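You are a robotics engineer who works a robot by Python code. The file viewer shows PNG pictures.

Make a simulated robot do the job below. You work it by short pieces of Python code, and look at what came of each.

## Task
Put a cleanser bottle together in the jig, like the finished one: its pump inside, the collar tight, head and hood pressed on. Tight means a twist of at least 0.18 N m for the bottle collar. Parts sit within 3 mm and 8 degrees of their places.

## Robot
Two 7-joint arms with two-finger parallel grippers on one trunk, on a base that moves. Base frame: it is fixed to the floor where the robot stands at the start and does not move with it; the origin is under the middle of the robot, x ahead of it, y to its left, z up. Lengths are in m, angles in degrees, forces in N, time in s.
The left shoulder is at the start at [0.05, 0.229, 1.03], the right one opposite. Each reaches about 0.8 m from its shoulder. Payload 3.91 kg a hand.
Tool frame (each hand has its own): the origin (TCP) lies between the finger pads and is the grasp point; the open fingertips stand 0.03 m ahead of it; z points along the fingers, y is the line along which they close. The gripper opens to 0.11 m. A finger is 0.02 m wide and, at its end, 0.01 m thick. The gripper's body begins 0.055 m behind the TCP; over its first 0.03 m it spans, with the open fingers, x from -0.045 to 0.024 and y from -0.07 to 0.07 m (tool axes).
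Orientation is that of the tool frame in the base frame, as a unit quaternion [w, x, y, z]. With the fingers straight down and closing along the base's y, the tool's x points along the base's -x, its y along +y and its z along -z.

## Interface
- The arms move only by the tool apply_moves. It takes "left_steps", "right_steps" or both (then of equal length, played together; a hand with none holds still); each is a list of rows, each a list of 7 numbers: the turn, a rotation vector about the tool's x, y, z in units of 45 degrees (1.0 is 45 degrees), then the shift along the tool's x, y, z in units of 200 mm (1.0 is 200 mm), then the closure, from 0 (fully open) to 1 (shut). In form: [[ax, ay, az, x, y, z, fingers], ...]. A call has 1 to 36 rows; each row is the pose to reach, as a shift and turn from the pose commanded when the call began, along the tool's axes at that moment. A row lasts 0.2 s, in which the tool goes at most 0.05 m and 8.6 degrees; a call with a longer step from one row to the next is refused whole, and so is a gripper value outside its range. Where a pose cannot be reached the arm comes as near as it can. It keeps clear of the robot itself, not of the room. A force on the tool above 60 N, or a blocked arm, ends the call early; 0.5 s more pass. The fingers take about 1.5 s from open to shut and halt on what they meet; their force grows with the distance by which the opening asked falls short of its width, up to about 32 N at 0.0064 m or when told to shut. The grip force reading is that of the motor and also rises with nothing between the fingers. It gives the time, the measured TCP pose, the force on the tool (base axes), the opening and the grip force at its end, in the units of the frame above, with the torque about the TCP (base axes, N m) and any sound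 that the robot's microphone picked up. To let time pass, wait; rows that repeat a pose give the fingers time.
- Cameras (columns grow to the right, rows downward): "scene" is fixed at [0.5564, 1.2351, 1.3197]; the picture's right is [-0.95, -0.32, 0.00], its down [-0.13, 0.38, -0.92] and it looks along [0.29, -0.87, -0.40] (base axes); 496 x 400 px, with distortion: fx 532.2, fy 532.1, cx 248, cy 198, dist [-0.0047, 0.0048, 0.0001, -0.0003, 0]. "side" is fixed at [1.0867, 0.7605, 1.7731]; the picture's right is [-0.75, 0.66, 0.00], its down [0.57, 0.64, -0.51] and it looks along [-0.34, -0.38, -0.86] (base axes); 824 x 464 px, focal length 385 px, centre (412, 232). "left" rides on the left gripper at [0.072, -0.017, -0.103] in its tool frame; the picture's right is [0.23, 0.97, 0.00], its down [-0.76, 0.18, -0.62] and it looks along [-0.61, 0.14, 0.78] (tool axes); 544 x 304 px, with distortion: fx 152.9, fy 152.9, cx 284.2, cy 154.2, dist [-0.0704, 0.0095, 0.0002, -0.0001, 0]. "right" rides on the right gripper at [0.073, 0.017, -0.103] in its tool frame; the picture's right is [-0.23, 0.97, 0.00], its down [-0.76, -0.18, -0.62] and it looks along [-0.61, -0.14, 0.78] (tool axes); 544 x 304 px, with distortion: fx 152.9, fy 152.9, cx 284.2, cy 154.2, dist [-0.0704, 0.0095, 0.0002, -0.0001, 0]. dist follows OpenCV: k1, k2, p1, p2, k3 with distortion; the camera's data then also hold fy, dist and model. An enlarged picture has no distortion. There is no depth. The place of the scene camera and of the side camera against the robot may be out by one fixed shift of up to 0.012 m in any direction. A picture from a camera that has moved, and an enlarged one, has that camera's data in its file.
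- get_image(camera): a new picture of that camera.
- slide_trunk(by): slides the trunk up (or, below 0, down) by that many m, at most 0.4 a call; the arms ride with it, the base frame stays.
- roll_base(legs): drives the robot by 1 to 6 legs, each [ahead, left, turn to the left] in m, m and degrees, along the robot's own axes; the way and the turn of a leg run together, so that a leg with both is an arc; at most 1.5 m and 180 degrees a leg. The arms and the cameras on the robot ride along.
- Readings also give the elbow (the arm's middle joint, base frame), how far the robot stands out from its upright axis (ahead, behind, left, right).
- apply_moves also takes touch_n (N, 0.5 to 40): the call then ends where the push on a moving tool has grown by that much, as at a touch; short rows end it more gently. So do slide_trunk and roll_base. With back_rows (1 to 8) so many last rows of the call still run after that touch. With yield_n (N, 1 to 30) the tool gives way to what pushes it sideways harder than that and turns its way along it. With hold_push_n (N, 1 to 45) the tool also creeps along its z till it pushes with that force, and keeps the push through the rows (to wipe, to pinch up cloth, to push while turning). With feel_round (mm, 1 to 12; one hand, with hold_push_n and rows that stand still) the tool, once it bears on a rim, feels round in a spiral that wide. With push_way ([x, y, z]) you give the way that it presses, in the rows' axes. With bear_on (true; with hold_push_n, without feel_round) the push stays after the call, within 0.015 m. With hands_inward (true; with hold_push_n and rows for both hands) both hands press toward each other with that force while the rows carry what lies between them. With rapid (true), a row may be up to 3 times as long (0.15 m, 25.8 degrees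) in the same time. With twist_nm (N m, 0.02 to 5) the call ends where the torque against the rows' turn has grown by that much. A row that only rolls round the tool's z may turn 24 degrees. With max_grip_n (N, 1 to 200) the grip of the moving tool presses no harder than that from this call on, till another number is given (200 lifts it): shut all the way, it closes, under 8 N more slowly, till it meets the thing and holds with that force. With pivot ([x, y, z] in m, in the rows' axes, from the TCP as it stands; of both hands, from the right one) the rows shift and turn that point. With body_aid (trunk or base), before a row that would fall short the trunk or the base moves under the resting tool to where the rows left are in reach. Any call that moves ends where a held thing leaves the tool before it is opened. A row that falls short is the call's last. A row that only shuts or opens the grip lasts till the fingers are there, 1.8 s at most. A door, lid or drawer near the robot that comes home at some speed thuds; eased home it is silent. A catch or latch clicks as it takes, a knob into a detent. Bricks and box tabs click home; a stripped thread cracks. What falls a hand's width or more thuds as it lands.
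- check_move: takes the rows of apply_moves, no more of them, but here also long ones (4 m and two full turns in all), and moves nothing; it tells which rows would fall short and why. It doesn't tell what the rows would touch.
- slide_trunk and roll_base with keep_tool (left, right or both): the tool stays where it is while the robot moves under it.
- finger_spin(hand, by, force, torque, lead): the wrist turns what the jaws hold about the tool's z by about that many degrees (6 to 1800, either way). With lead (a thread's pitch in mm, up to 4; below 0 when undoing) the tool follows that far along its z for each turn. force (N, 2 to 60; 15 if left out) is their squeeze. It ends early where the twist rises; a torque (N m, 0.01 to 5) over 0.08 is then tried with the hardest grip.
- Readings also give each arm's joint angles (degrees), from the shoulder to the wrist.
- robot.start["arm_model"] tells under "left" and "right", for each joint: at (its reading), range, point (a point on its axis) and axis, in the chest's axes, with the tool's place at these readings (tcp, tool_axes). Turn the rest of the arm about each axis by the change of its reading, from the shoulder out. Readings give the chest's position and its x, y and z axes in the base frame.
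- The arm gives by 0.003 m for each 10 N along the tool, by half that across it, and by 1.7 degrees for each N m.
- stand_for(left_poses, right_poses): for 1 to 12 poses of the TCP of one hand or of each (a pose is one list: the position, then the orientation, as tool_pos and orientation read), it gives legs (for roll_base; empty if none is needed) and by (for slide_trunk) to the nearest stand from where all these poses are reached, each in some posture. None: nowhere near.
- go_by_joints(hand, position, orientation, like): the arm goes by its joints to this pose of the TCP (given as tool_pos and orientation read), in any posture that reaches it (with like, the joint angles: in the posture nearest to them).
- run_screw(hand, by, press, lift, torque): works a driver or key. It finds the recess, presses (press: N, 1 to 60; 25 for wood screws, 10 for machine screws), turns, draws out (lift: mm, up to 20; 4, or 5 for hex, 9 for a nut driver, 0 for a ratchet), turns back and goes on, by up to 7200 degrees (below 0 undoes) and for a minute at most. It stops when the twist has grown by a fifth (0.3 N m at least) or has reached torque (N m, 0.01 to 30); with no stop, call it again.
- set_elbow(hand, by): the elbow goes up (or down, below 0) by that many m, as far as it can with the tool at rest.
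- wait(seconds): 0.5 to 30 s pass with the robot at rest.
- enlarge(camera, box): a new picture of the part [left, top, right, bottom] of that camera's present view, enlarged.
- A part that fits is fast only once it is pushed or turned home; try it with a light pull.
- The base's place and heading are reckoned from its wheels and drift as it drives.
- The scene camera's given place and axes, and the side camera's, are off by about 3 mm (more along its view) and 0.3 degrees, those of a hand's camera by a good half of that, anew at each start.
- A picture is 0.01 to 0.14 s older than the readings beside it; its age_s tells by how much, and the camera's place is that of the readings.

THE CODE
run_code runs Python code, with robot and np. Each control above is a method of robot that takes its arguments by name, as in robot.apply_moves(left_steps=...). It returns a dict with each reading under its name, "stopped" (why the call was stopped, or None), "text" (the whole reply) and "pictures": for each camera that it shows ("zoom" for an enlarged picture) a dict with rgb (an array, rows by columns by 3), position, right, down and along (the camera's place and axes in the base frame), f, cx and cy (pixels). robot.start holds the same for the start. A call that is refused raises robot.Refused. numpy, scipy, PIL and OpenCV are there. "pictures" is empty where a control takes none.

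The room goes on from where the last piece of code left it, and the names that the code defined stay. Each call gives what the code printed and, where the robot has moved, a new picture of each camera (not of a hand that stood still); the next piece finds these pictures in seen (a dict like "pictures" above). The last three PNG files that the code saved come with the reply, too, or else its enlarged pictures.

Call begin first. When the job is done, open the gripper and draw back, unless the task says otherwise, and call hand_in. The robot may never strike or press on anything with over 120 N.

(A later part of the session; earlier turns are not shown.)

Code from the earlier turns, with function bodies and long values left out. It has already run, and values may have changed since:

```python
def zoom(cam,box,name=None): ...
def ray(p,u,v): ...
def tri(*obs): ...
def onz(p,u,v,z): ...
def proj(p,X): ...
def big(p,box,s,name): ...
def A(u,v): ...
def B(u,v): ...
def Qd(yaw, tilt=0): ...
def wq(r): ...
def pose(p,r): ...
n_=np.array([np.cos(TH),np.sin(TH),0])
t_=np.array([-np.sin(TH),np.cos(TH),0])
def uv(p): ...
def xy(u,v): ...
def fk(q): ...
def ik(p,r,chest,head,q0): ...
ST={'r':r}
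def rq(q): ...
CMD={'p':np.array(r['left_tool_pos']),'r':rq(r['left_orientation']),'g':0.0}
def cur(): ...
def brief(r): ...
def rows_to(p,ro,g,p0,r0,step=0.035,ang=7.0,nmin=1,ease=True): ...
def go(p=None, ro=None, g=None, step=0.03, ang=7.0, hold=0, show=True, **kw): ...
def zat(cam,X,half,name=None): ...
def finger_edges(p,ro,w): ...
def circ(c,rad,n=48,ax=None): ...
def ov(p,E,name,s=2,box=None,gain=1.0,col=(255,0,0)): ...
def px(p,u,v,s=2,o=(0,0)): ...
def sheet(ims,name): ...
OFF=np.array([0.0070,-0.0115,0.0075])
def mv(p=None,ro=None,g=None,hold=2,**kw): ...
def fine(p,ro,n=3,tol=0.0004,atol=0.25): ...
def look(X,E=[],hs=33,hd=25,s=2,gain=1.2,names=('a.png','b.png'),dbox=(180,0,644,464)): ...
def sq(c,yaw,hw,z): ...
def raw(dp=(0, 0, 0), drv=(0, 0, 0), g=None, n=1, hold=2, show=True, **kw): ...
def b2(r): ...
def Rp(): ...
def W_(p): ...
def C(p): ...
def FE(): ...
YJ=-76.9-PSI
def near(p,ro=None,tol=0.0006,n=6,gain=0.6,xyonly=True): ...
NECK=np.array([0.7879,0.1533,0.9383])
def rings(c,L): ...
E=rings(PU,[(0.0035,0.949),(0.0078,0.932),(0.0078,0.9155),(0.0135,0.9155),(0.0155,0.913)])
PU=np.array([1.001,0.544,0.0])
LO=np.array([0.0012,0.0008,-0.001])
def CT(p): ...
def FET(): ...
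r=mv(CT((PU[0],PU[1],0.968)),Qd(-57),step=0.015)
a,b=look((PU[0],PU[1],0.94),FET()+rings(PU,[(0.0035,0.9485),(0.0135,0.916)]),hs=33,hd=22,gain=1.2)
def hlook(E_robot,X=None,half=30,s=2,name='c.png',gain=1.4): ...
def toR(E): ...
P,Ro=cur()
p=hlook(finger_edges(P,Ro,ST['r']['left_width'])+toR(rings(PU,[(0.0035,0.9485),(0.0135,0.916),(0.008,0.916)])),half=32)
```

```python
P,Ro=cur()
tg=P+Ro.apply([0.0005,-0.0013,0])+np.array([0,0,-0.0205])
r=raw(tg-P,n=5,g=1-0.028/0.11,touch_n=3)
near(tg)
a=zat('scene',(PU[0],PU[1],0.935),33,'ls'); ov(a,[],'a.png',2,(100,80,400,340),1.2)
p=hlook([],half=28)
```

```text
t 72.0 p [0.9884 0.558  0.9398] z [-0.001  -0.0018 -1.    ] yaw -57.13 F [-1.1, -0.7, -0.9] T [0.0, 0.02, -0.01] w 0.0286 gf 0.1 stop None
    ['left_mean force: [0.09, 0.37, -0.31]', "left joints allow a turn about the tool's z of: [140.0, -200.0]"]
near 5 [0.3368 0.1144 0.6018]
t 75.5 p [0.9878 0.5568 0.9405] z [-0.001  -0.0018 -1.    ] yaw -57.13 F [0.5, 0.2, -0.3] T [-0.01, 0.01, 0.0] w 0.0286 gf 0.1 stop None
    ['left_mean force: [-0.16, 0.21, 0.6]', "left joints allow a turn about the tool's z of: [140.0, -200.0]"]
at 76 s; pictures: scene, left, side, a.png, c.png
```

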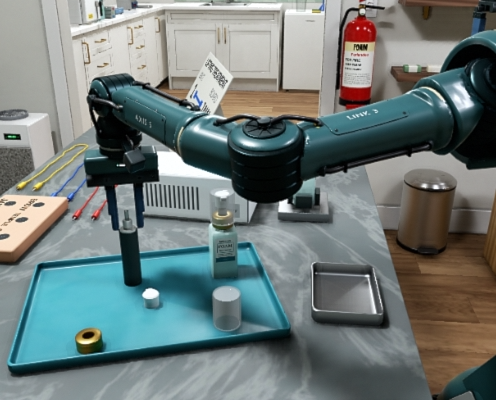

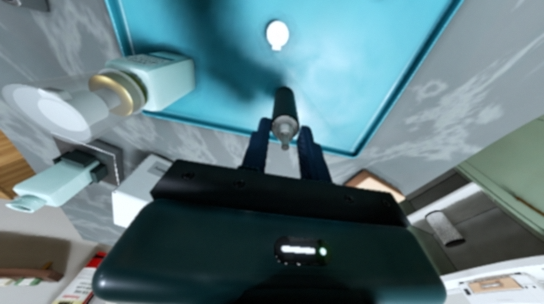

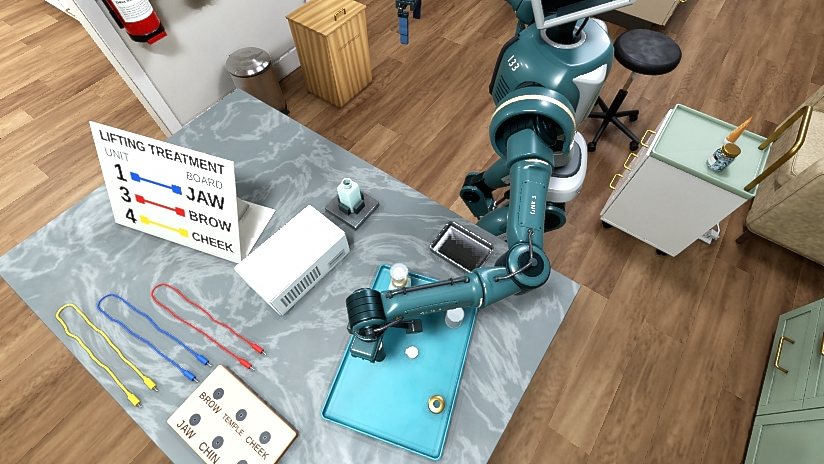

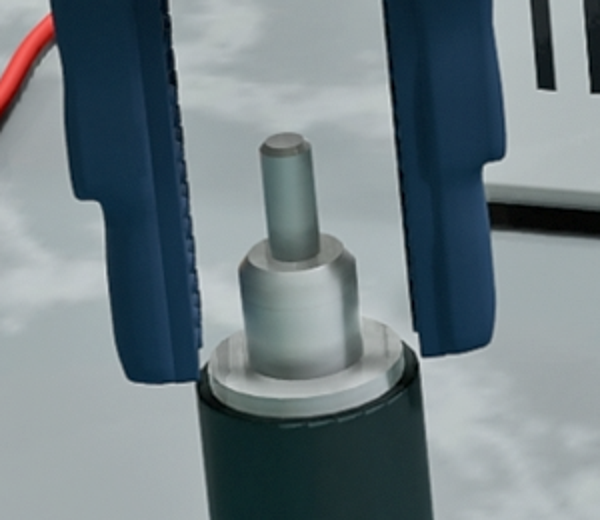

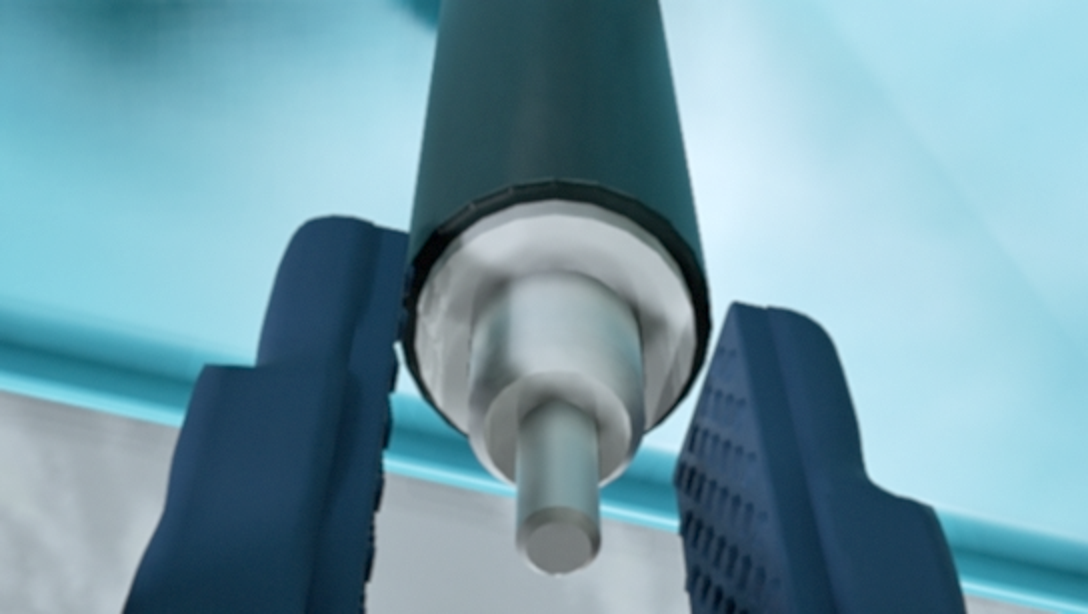

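```python
r=raw(g=1-0.021/0.11,hold=1)
r=raw(g=1.0,hold=4,max_grip_n=18)
GP=cur()
if 0.012<r['left_width']<0.018:
    r=raw((0,0,0.035),n=8,touch_n=4)
a=zat('scene',(PU[0],PU[1],0.90),62,'ls'); ov(a,[],'a.png',2,None,1.2)
```

```text
t 76.5 p [0.9883 0.556  0.9407] z [-0.001  -0.0018 -1.    ] yaw -57.13 F [-0.4, 0.4, 0.2] T [-0.01, 0.01, 0.0] w 0.0214 gf 0.1 stop None
    ['left_mean force: [0.02, 0.01, -0.1]', "left joints allow a turn about the tool's z of: [140.0, -200.0]"]
t 78.1 p [0.9883 0.556  0.9407] z [-0.001  -0.0018 -1.    ] yaw -57.13 F [0.2, -0.6, 0.0] T [0.03, -0.01, 0.01] w 0.0149 gf 15.7 stop None
    ['left_mean force: [0.15, 0.05, -0.12]', "left joints allow a turn about the tool's z of: [140.0, -200.0]"]
t 80.3 p [0.9881 0.5567 0.9754] z [-0.001  -0.0018 -1.    ] yaw -57.13 F [-0.3, -0.3, -0.6] T [0.01, -0.03, -0.01] w 0.0149 gf 15.7 stop None
    ['left_mean force: [0.17, -0.18, 0.25]', "left joints allow a turn about the tool's z of: [140.0, -200.0]"]
at 80 s; pictures: scene, left, side, a.png
```

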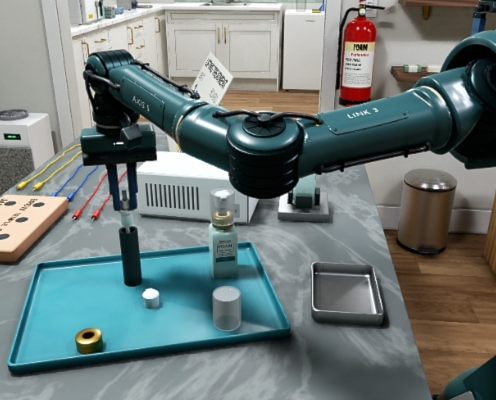

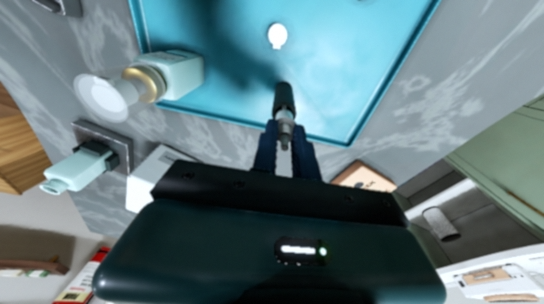

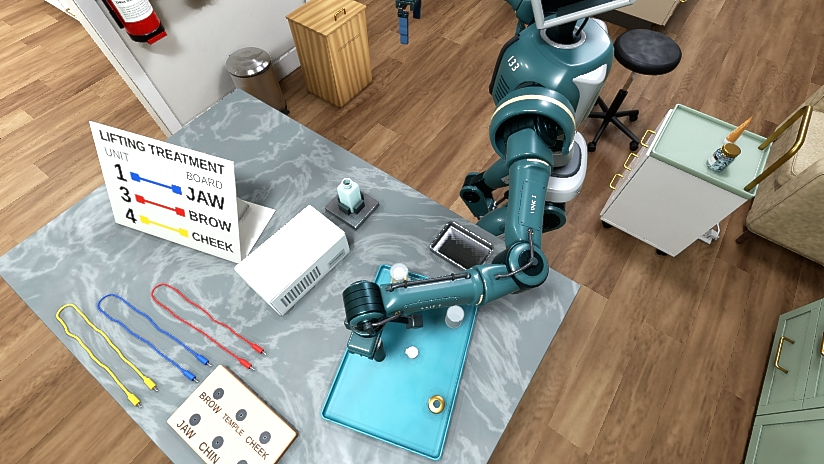

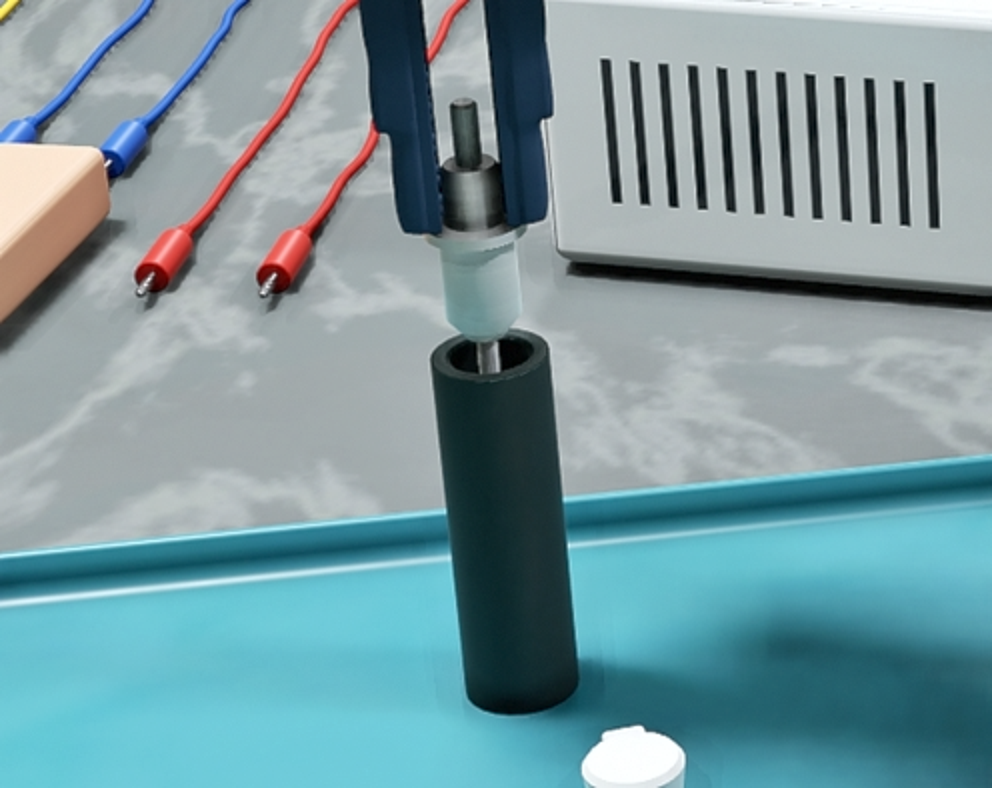

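```python
def chk(dp,drv=(0,0,0),n=6):
    P,Ro=cur(); d=Ro.inv().apply(np.array(dp,float))/0.2; v=Ro.inv().apply(np.array(drv,float))/45
    rows=[[float(x) for x in list(v*i/n)+list(d*i/n)+[CMD['g']]] for i in range(1,n+1)]
    t=robot.check_move(left_steps=rows)['text']; print(t); return t
t=chk((0,0,0.085))
if t.startswith('every'):
    r=raw((0,0,0.085),n=10); print(r['left_joint angles'],r['left_elbow'])
a=zat('scene',(PU[0],PU[1],0.96),62,'ls'); ov(a,[],'a.png',2,None,1.2)
```

```text
every row is in reach
t 82.8 p [0.9887 0.5572 1.0615] z [-0.001  -0.0018 -1.    ] yaw -57.13 F [0.3, 0.7, 0.1] T [-0.01, -0.01, 0.03] w 0.0149 gf 15.9 stop None
    ['left_mean force: [0.0, 0.02, -0.33]', "left joints allow a turn about the tool's z of: [140.0, -200.0]"]
[-40.0, 83.4, 70.3, 67.5, 72.6, -115.3, -32.6] [0.7323, 0.6549, 1.128]
at 83 s; pictures: scene, left, side, a.png
```

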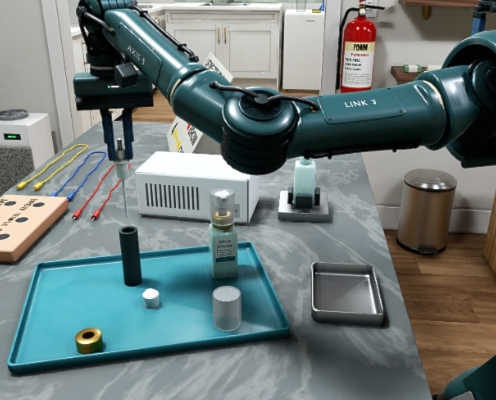

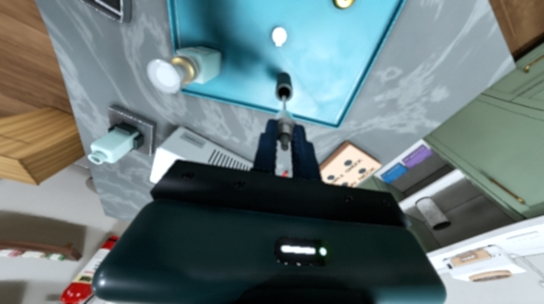

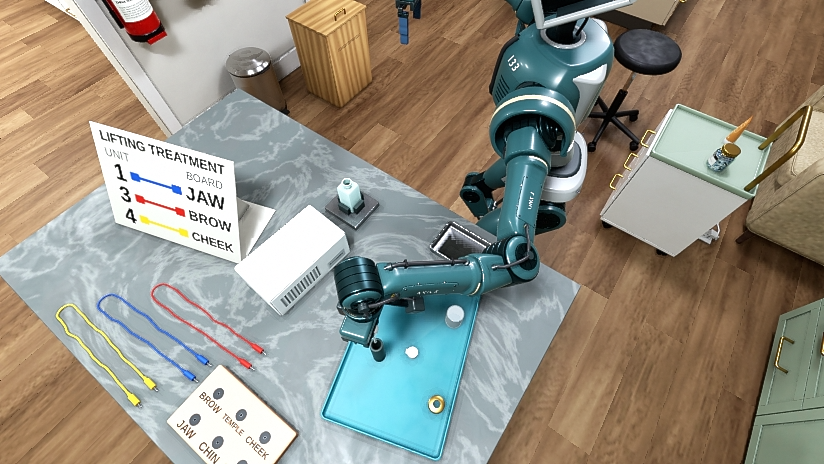

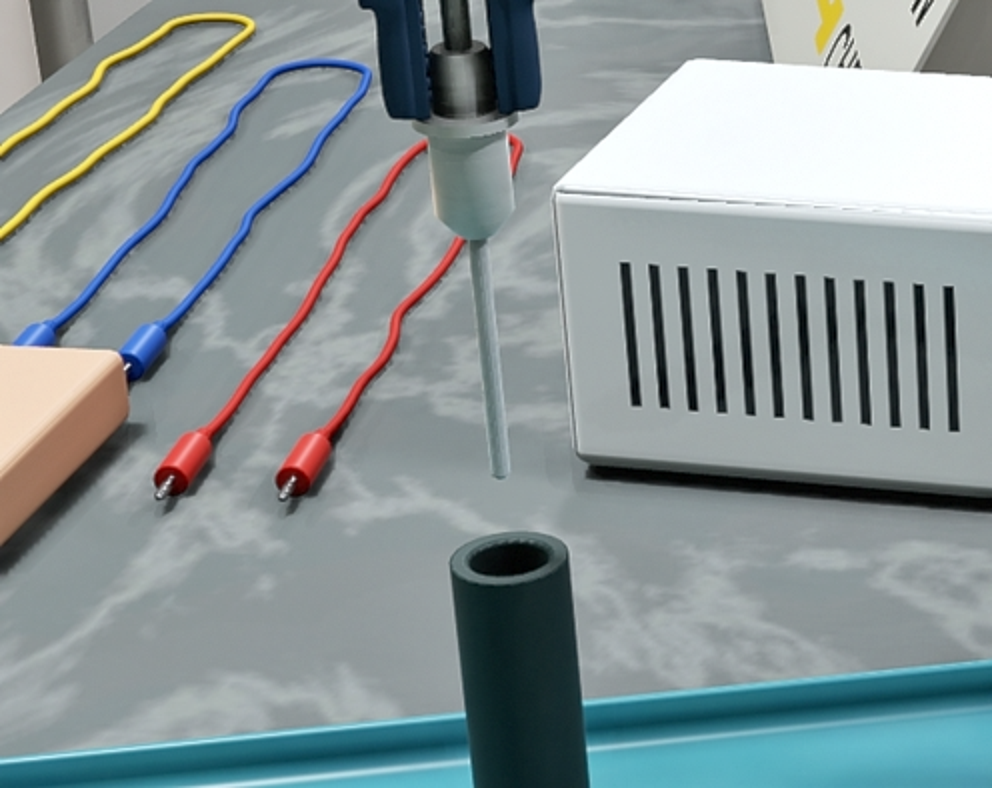

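```python
def chk2(wps):
    P,Ro=cur(); rows=[]
    for p,ro in wps: rows.append([float(x) for x in list(np.degrees((Ro.inv()*ro).as_rotvec())/45)+list(Ro.inv().apply(np.array(p)-P)/0.2)+[CMD['g']]])
    t=robot.check_move(left_steps=rows)['text']; print(t); return t
w1=(C((0.97,0.42,1.095)),Qd(-65)); w2=(C((NECK[0],NECK[1],1.10)),Qd(YJ))
t=chk2([w1,w2])
if t.startswith('every'):
    r=mv(*w1,step=0.02); print(r['left_elbow'])
    r=mv(*w2,step=0.025); print(r['left_elbow'])
```

```text
every row is in reach
t 84.8 p [0.9608 0.4318 1.087 ] z [ 0.0034 -0.0021 -1.    ] yaw -64.68 F [-0.7, -0.1, -0.4] T [0.01, -0.01, 0.0] w 0.0149 gf 15.6 stop None
    ['left_mean force: [0.42, -0.17, -0.09]', "left joints allow a turn about the tool's z of: [150.0, -190.0]"]
    q [-41.4, 93.9, 62.6, 76.7, 88.0, -111.0, -18.8] ch [0.2565, 0.394, 1.1472]
[0.7491, 0.6176, 1.1685]
t 88.1 p [0.7831 0.1682 1.0914] z [-0.0028 -0.0003 -1.    ] yaw -76.19 F [-0.6, 0.4, -0.5] T [0.0, 0.04, -0.01] w 0.0149 gf 15.7 stop None
    ['left_mean force: [-0.15, -0.67, -0.08]', "left joints allow a turn about the tool's z of: [180.0, -170.0]"]
    q [-48.8, 129.2, 56.1, 90.6, 114.9, -90.0, 12.5] ch [0.2576, 0.3927, 1.1446]
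[0.7598, 0.4671, 1.2728]
at 88 s; pictures: scene, left, side
```

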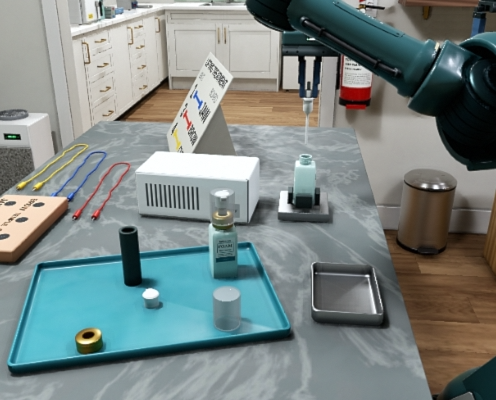

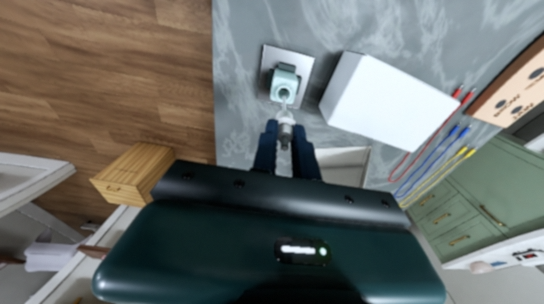

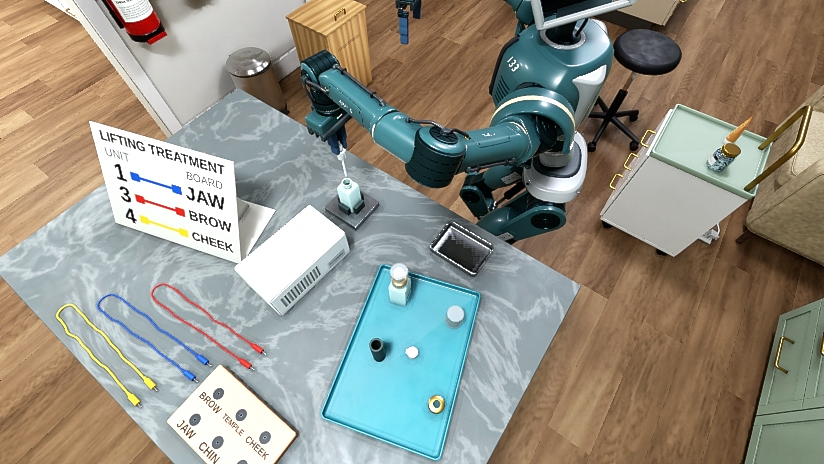

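```python
def axis(z0,z1,rad=0): return [(np.array([NECK[0],NECK[1],z0]),np.array([NECK[0],NECK[1],z1]))]
near(C((NECK[0],NECK[1],1.085)),Qd(YJ))
zt=W_(cur()[0])[2]
E=axis(0.938,1.08)+rings(NECK,[(0.0137,0.9383),(0.0135,zt-0.033),(0.0025,zt-0.131)])
a,b=look((NECK[0],NECK[1],1.0),E,hs=42,hd=28,gain=1.0)
```

```text
near 2 [-0.3322  0.1888 -0.7   ]
t 89.5 p [0.7822 0.1644 1.0782] z [-0.0028 -0.0003 -1.    ] yaw -76.19 F [-0.6, 0.2, -1.2] T [0.03, -0.02, 0.01] w 0.0149 gf 15.6 stop None
    ['left_mean force: [0.71, 0.12, -0.71]', "left joints allow a turn about the tool's z of: [180.0, -170.0]"]
at 90 s; pictures: scene, left, side, a.png, b.png
```

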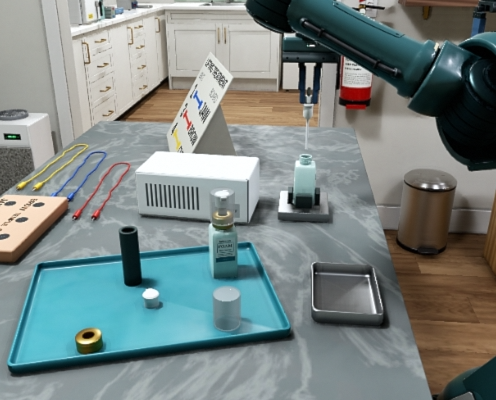

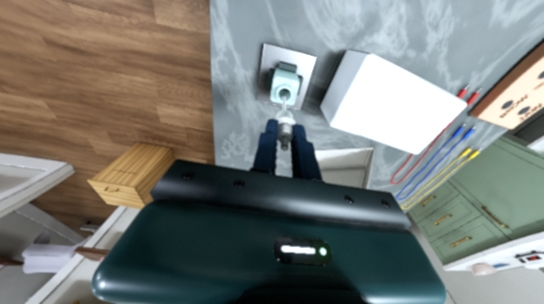

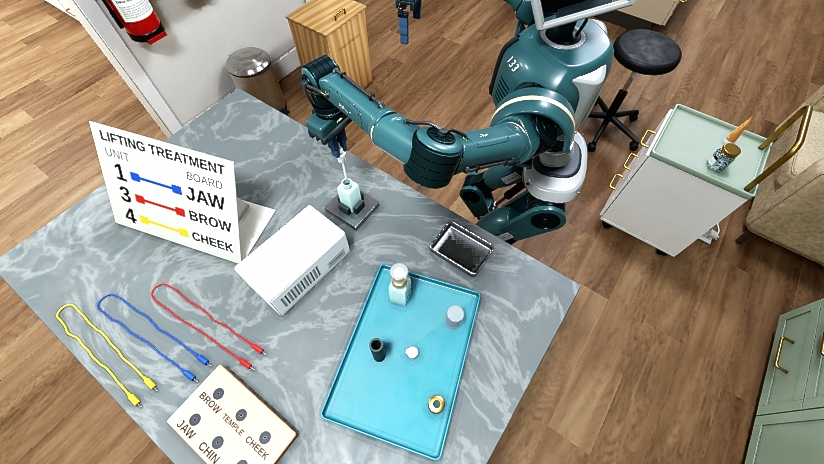

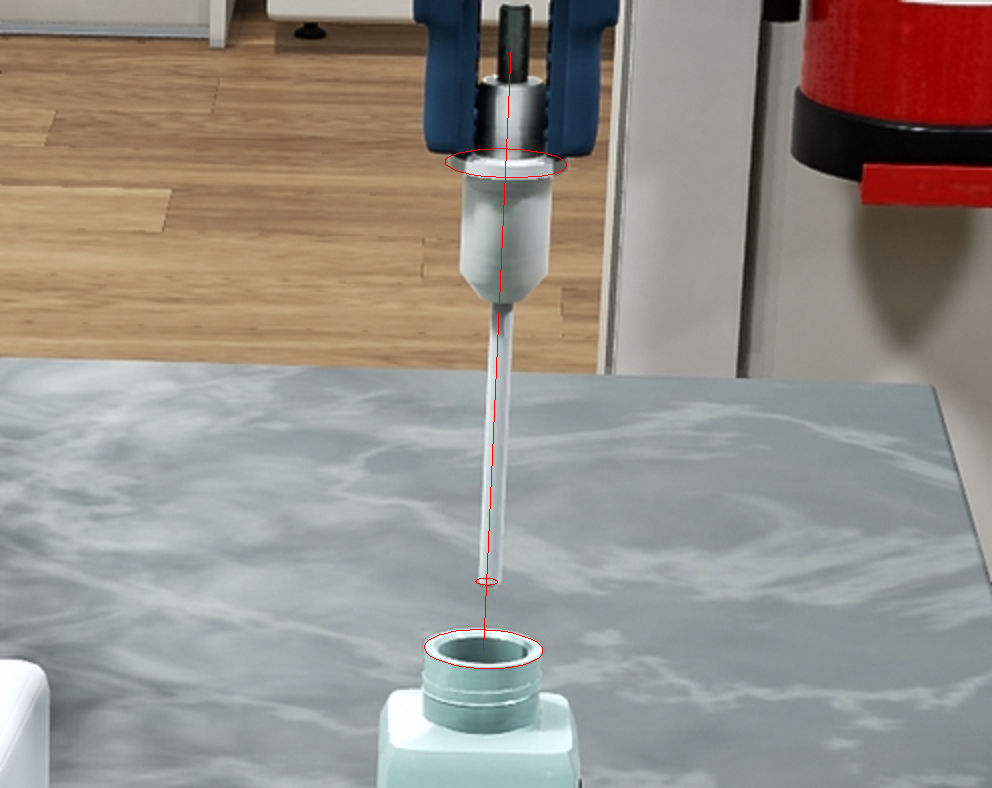

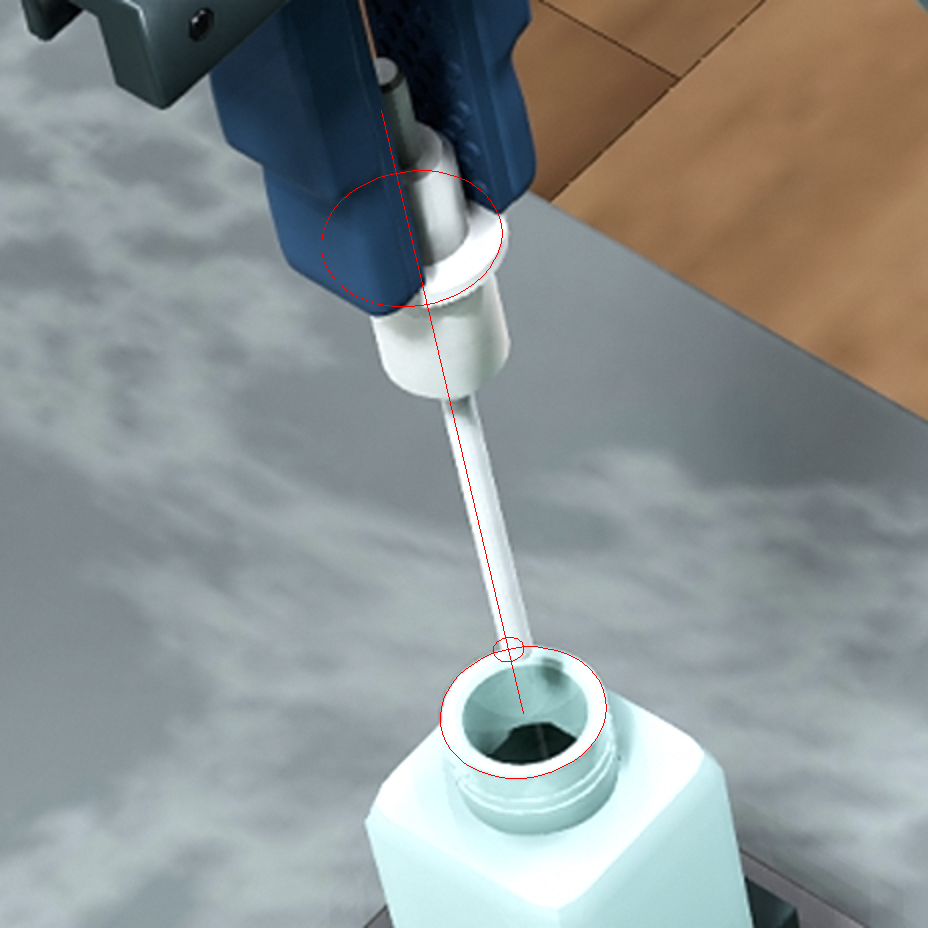

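```python
AX=cur()[0]+0.0009*n_-0.0004*t_
def at(z): return np.array([AX[0],AX[1],z-OFF[2]])
r=raw(at(1.008)-cur()[0],n=8,touch_n=3)
near(at(1.008),tol=0.0005)
zt=W_(cur()[0])[2]
E=axis(0.938,1.0)+rings(NECK,[(0.0137,0.9383),(0.0135,zt-0.033),(0.0098,zt-0.057)])
a=zat('scene',(NECK[0],NECK[1],0.96),33,'ls'); b=zat('side',(NECK[0],NECK[1],0.955),20,'ld')
sheet([ov(a,E,None,4,(170,100,330,310),1.0),ov(b,E,None,2,(270,30,560,440),0.7)],'a.png')
```

```text
t 93.2 p [0.7822 0.1644 1.0018] z [-0.0028 -0.0003 -1.    ] yaw -76.19 F [-0.1, -0.3, -0.4] T [-0.01, 0.01, -0.01] w 0.0149 gf 15.7 stop None
    ['left_mean force: [-0.45, -0.04, 0.1]', "left joints allow a turn about the tool's z of: [180.0, -170.0]"]
near 2 [-0.4328  0.1144 -0.6   ]
t 94.6 p [0.7836 0.1641 1.0011] z [-0.0028 -0.0003 -1.    ] yaw -76.19 F [0.0, 0.7, -0.7] T [0.0, 0.01, -0.02] w 0.0149 gf 15.1 stop None
    ['left_mean force: [-0.8, -0.16, -0.07]', "left joints allow a turn about the tool's z of: [180.0, -170.0]"]
at 95 s; pictures: scene, left, side, a.png
```

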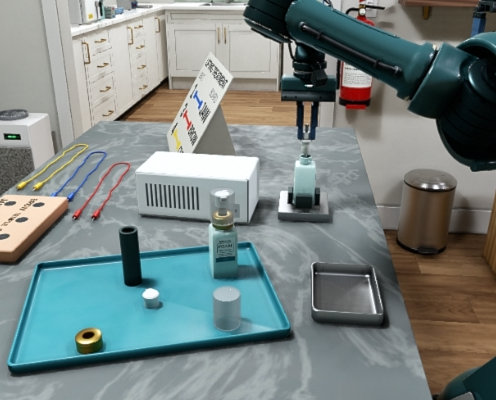

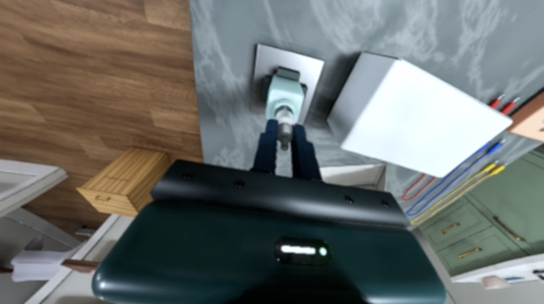

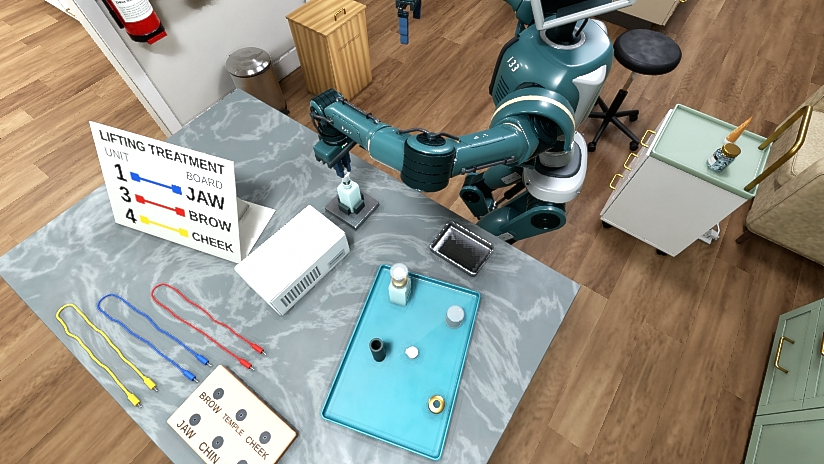

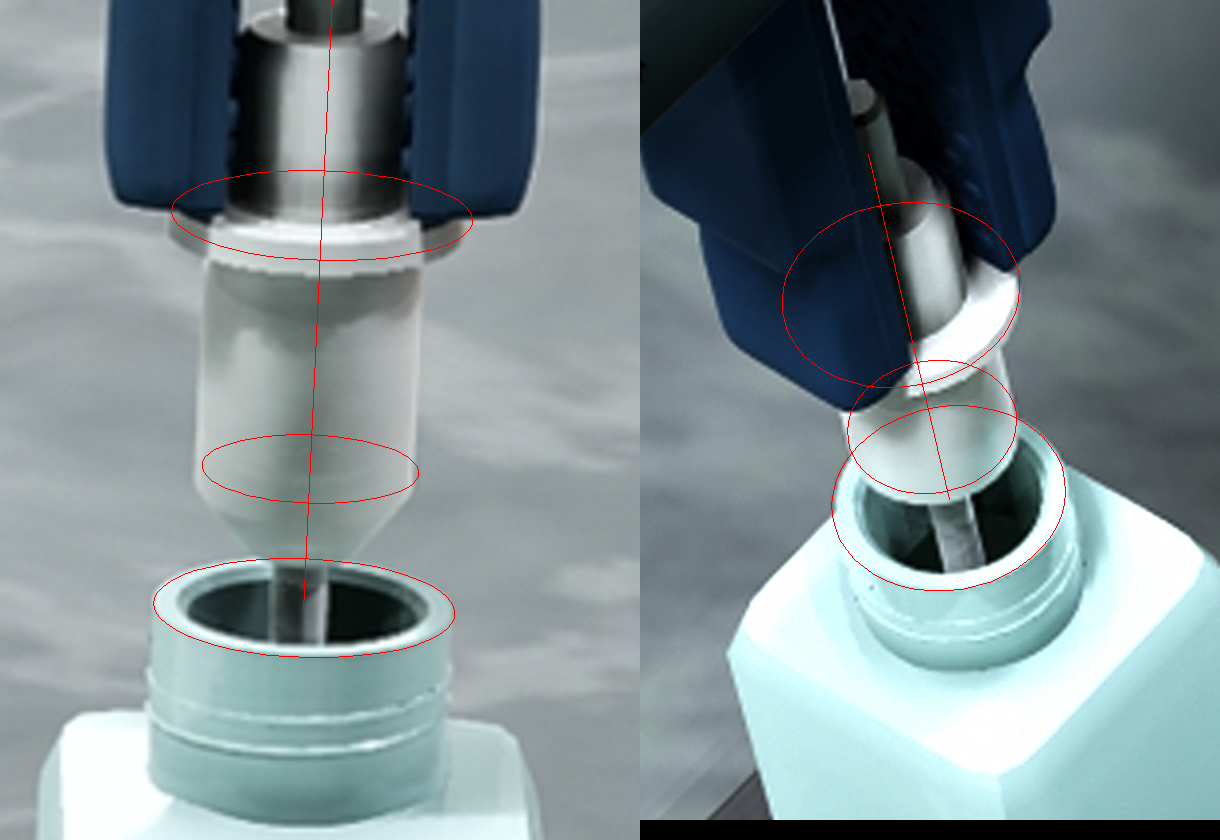

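```python
r=raw(np.array([-0.0004,0,-0.039]),n=16,touch_n=4)
print(W_(cur()[0]))
def look2(z,E=[],g1=1.0,g2=0.7):
    a=zat('scene',(NECK[0],NECK[1],z),33,'ls'); b=zat('side',(NECK[0],NECK[1],z),20,'ld')
    sheet([ov(a,E,None,4,(160,90,340,310),g1),ov(b,E,None,2,(260,20,570,450),g2)],'a.png'); return a,b
a,b=look2(0.945)
```

```text
t 98.5 p [0.7822 0.1645 0.9665] z [-0.0028 -0.0003 -1.    ] yaw -76.19 F [0.1, 0.3, 0.6] T [0.0, -0.03, 0.01] w 0.0149 gf 15.9 stop stopped in row 17 (left hand): the force on the tool changed by as much as was asked; the commanded pose now lies on the row's line, as far along as the tool got
    ["left joints allow a turn about the tool's z of: [180.0, -170.0]", "stopped in row 17 (left hand): the force on the tool changed by as much as was asked; the commanded pose now lies on the row's line, as far along as the tool got"]
[0.7882 0.1532 0.974 ]
at 99 s; pictures: scene, left, side, a.png
```

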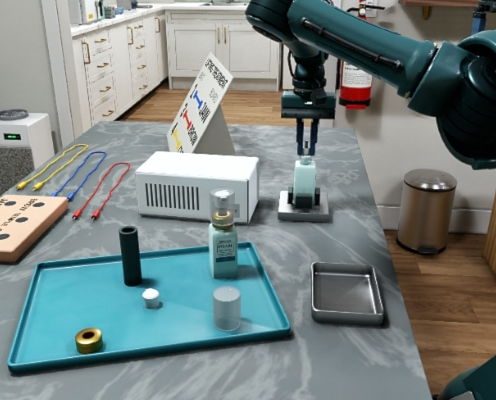

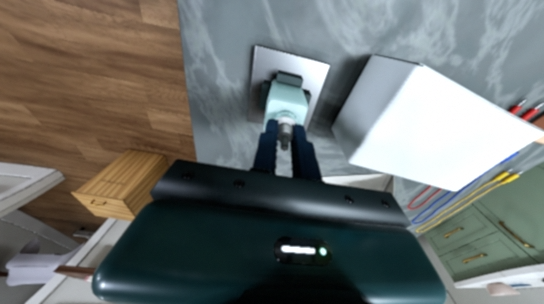

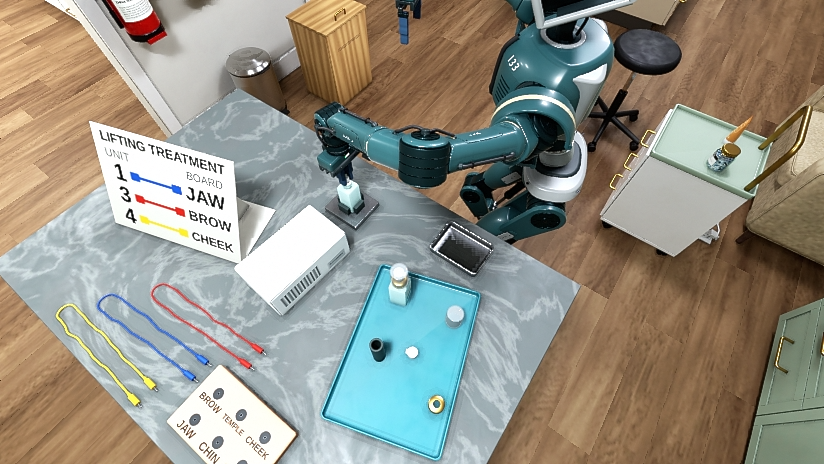

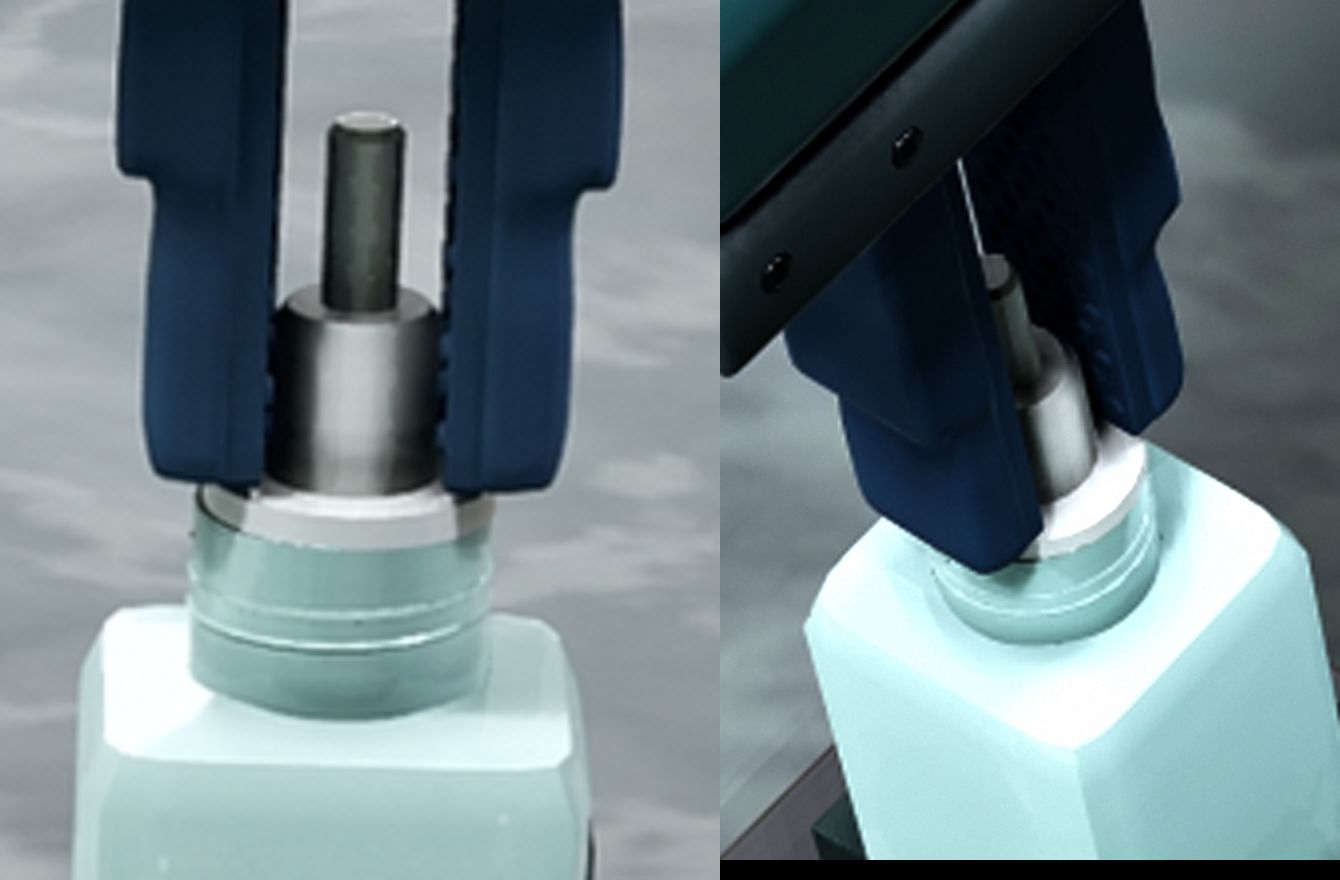

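```python
r=raw(g=1-0.03/0.11,hold=2)
r=raw((0,0,0.08),n=6)
a,b=look2(0.955,rings(NECK,[(0.0135,0.9408),(0.0035,0.9733)]))
CO=np.array([0.9735,0.7165,0])
a=zat('scene',(CO[0],CO[1],0.82),33,'ls'); b=zat('side',(CO[0],CO[1],0.82),20,'ld')
E=rings(CO,[(0.0185,0.811),(0.0185,0.829),(0.0085,0.8305)])
sheet([ov(a,E,None,3,(130,100,370,300),1.2),ov(b,E,None,2,(260,80,570,390),1.0)],'b.png')
FI=np.array([0.8627,0.4625,0])
a=zat('scene',(FI[0],FI[1],0.935),33,'fs')
E=rings(FI,[(0.0185,0.9045),(0.0185,0.9225),(0.0207,0.9145),(0.0207,0.968),(0.0115,0.9644),(0.012,0.9435)])
ov(a,E,'c.png',3,(130,30,370,380),1.2)
```

```text
t 99.5 p [0.7822 0.1645 0.9665] z [-0.0028 -0.0003 -1.    ] yaw -76.19 F [-0.9, 0.1, 0.4] T [0.0, 0.0, -0.04] w 0.0299 gf 0.1 stop None
    ['left_mean force: [-0.37, 0.02, -0.35]', "left joints allow a turn about the tool's z of: [180.0, -170.0]"]
t 101.2 p [0.7825 0.1643 1.0445] z [-0.0028 -0.0003 -1.    ] yaw -76.19 F [-0.8, -0.4, -0.2] T [-0.02, 0.03, -0.02] w 0.0299 gf 0.0 stop None
    ['left_mean force: [-0.01, -0.11, -0.07]', "left joints allow a turn about the tool's z of: [180.0, -170.0]"]
at 101 s; pictures: scene, left, side, a.png, b.png, c.png
```

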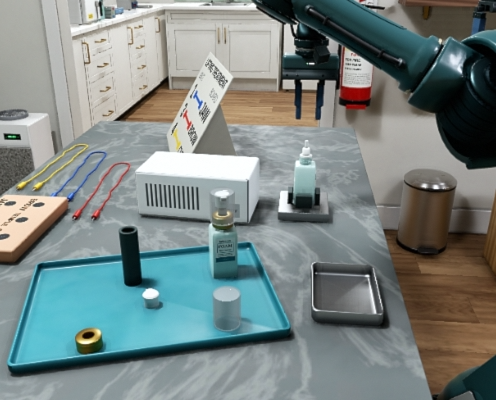

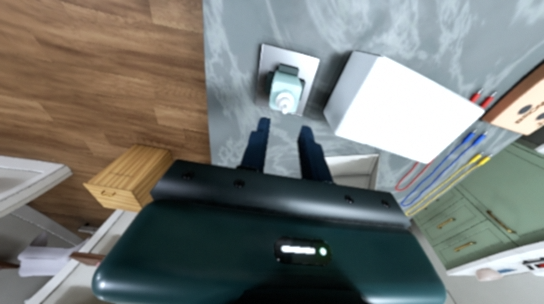

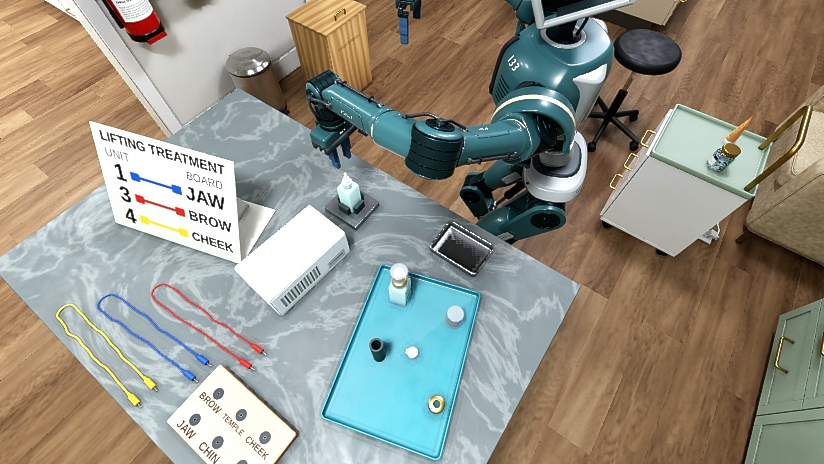

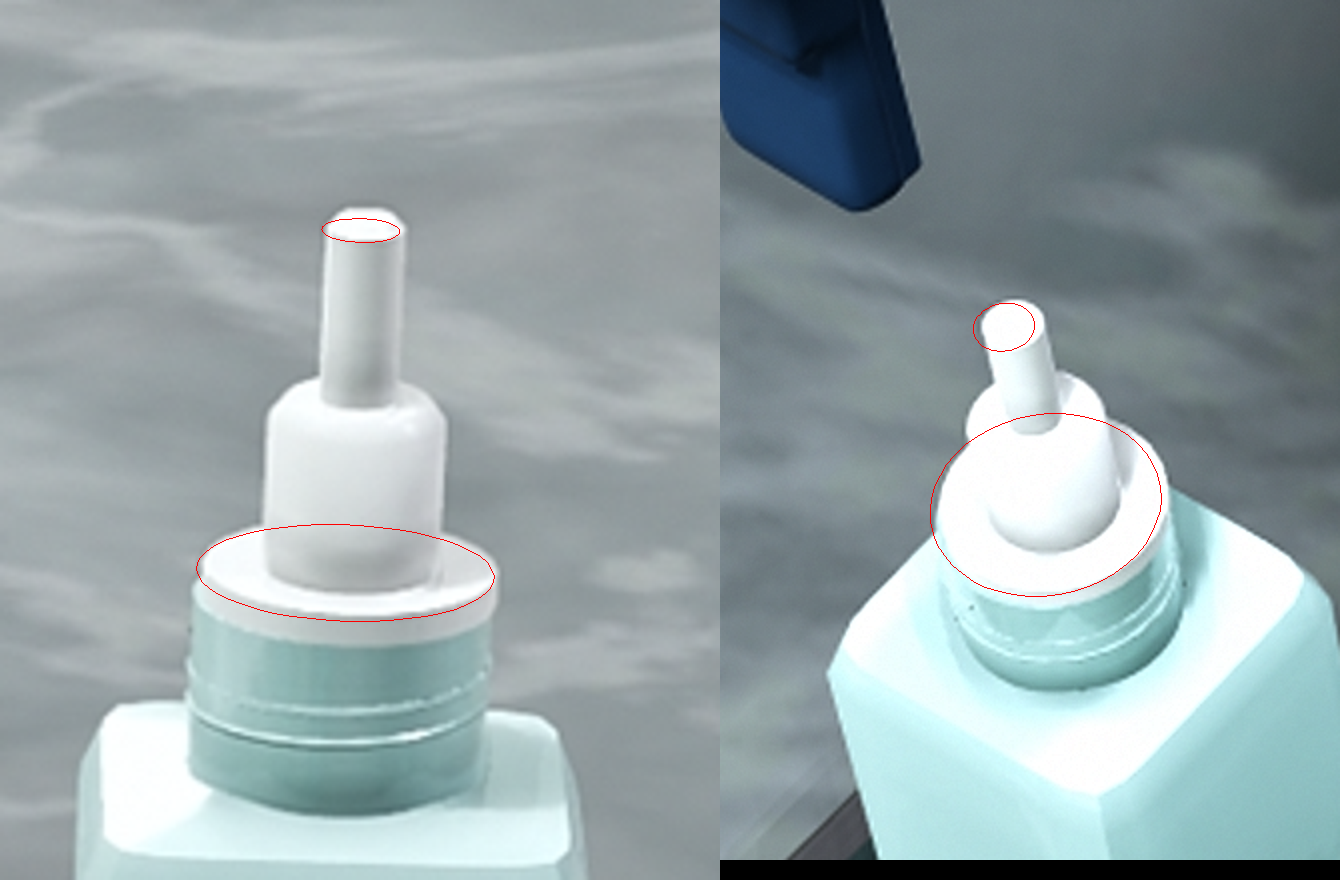

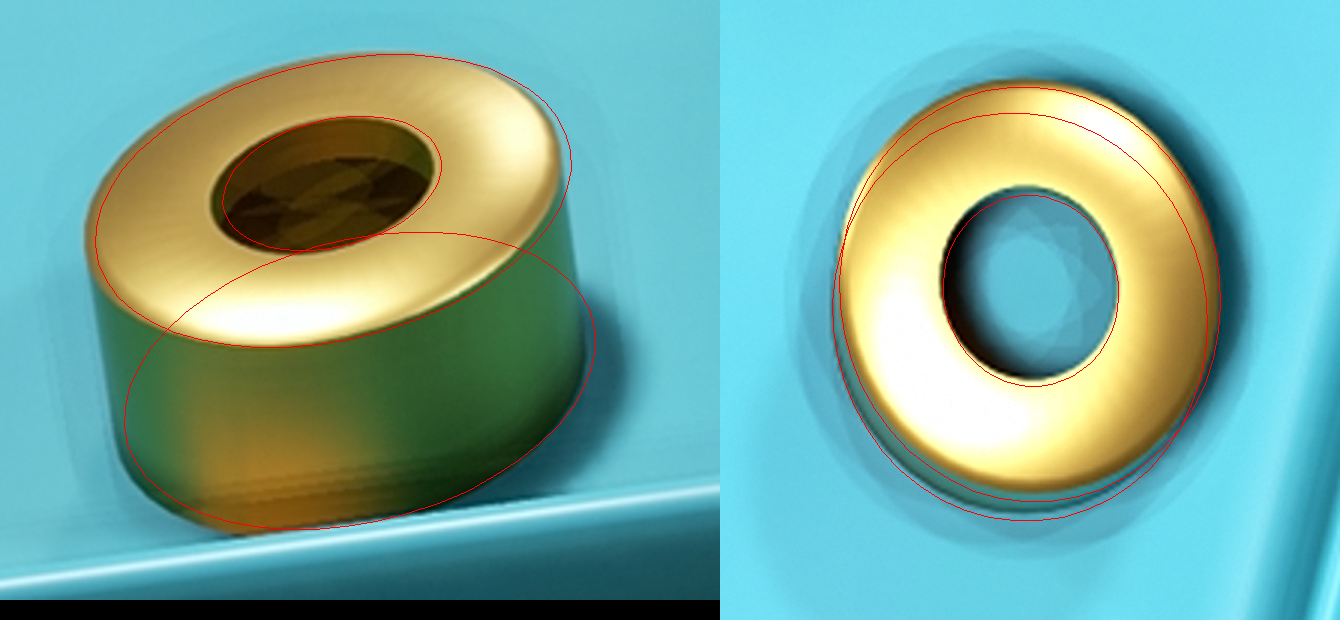

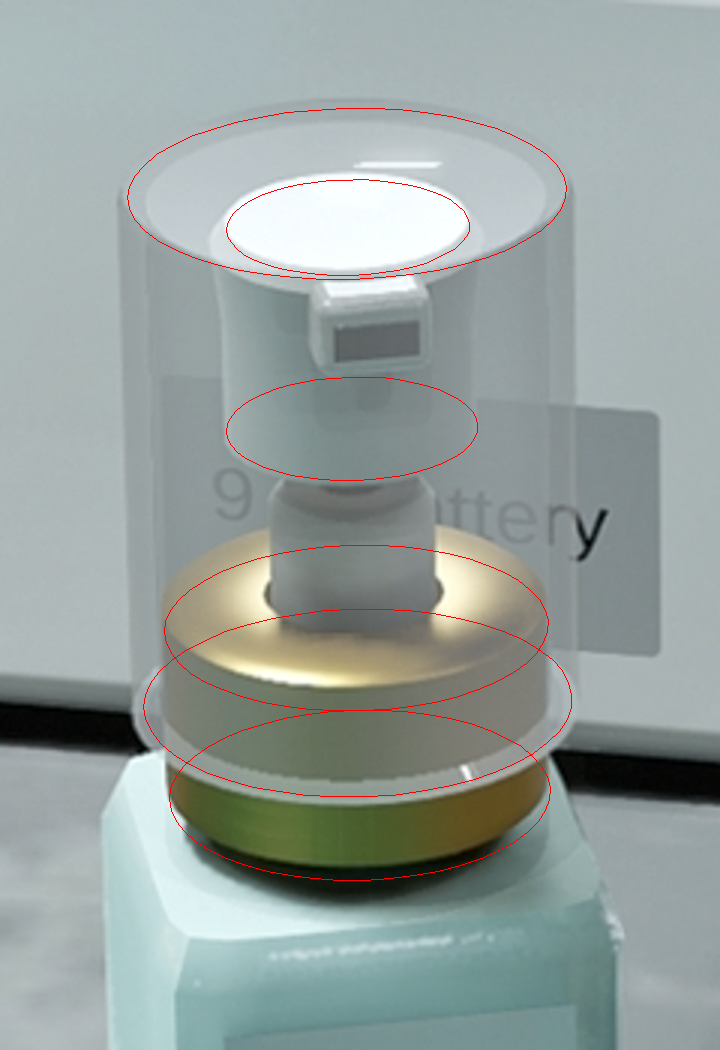

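```python
CO=np.array([0.9738,0.7158,0])
LO=np.array([0.0022,0.0012,-0.0005])
w1=(C((0.92,0.42,1.06)),Qd(-65)); w2=(CT((CO[0],CO[1],1.02)),Qd(-58.5)); w3=(CT((CO[0],CO[1],0.875)),Qd(-58.5))
t=chk2([w1,w2,w3])
if t.startswith('every'):
    r=mv(*w1,1-0.056/0.11); print(r['left_elbow'])
    r=mv(*w2); print(r['left_elbow'])
    r=mv(CT((CO[0],CO[1],0.93)),Qd(-58.5),step=0.02); print(r['left_elbow'])
```

```text
every row is in reach
t 103.9 p [0.9101 0.4339 1.053 ] z [ 0.0017 -0.0011 -1.    ] yaw -64.93 F [0.4, -0.3, -0.3] T [-0.03, 0.01, 0.03] w 0.0559 gf 0.0 stop None
    ['left_mean force: [0.19, 0.11, 0.12]', "left joints allow a turn about the tool's z of: [160.0, -180.0]"]
    q [-17.2, 82.2, 42.7, 93.7, 83.4, -115.6, -10.4] ch [0.2573, 0.3922, 1.1493]
[0.7413, 0.6422, 1.1155]
t 106.7 p [0.9583 0.726  1.0127] z [-0.0037 -0.0025 -1.    ] yaw -58.41 F [-0.5, 0.0, 0.7] T [-0.01, 0.02, 0.0] w 0.0559 gf 0.0 stop None
    ['left_mean force: [0.15, 0.31, -0.07]', "left joints allow a turn about the tool's z of: [110.0, -230.0]"]
    q [-53.7, 68.8, 91.9, 60.4, 59.2, -113.6, -59.6] ch [0.2572, 0.392, 1.1495]
[0.6786, 0.7047, 1.0917]
t 108.2 p [0.9614 0.7287 0.9234] z [ 0.0037  0.0025 -1.    ] yaw -58.57 F [0.2, -0.9, -0.5] T [0.01, -0.01, -0.02] w 0.0559 gf 0.0 stop None
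    ['left_mean force: [0.29, -0.28, -0.14]', "left joints allow a turn about the tool's z of: [110.0, -240.0]"]
    q [-48.2, 62.9, 76.4, 60.9, 61.7, -101.5, -58.9] ch [0.2572, 0.3921, 1.1495]
[0.6632, 0.7084, 1.0633]
at 108 s; pictures: scene, left, side
```

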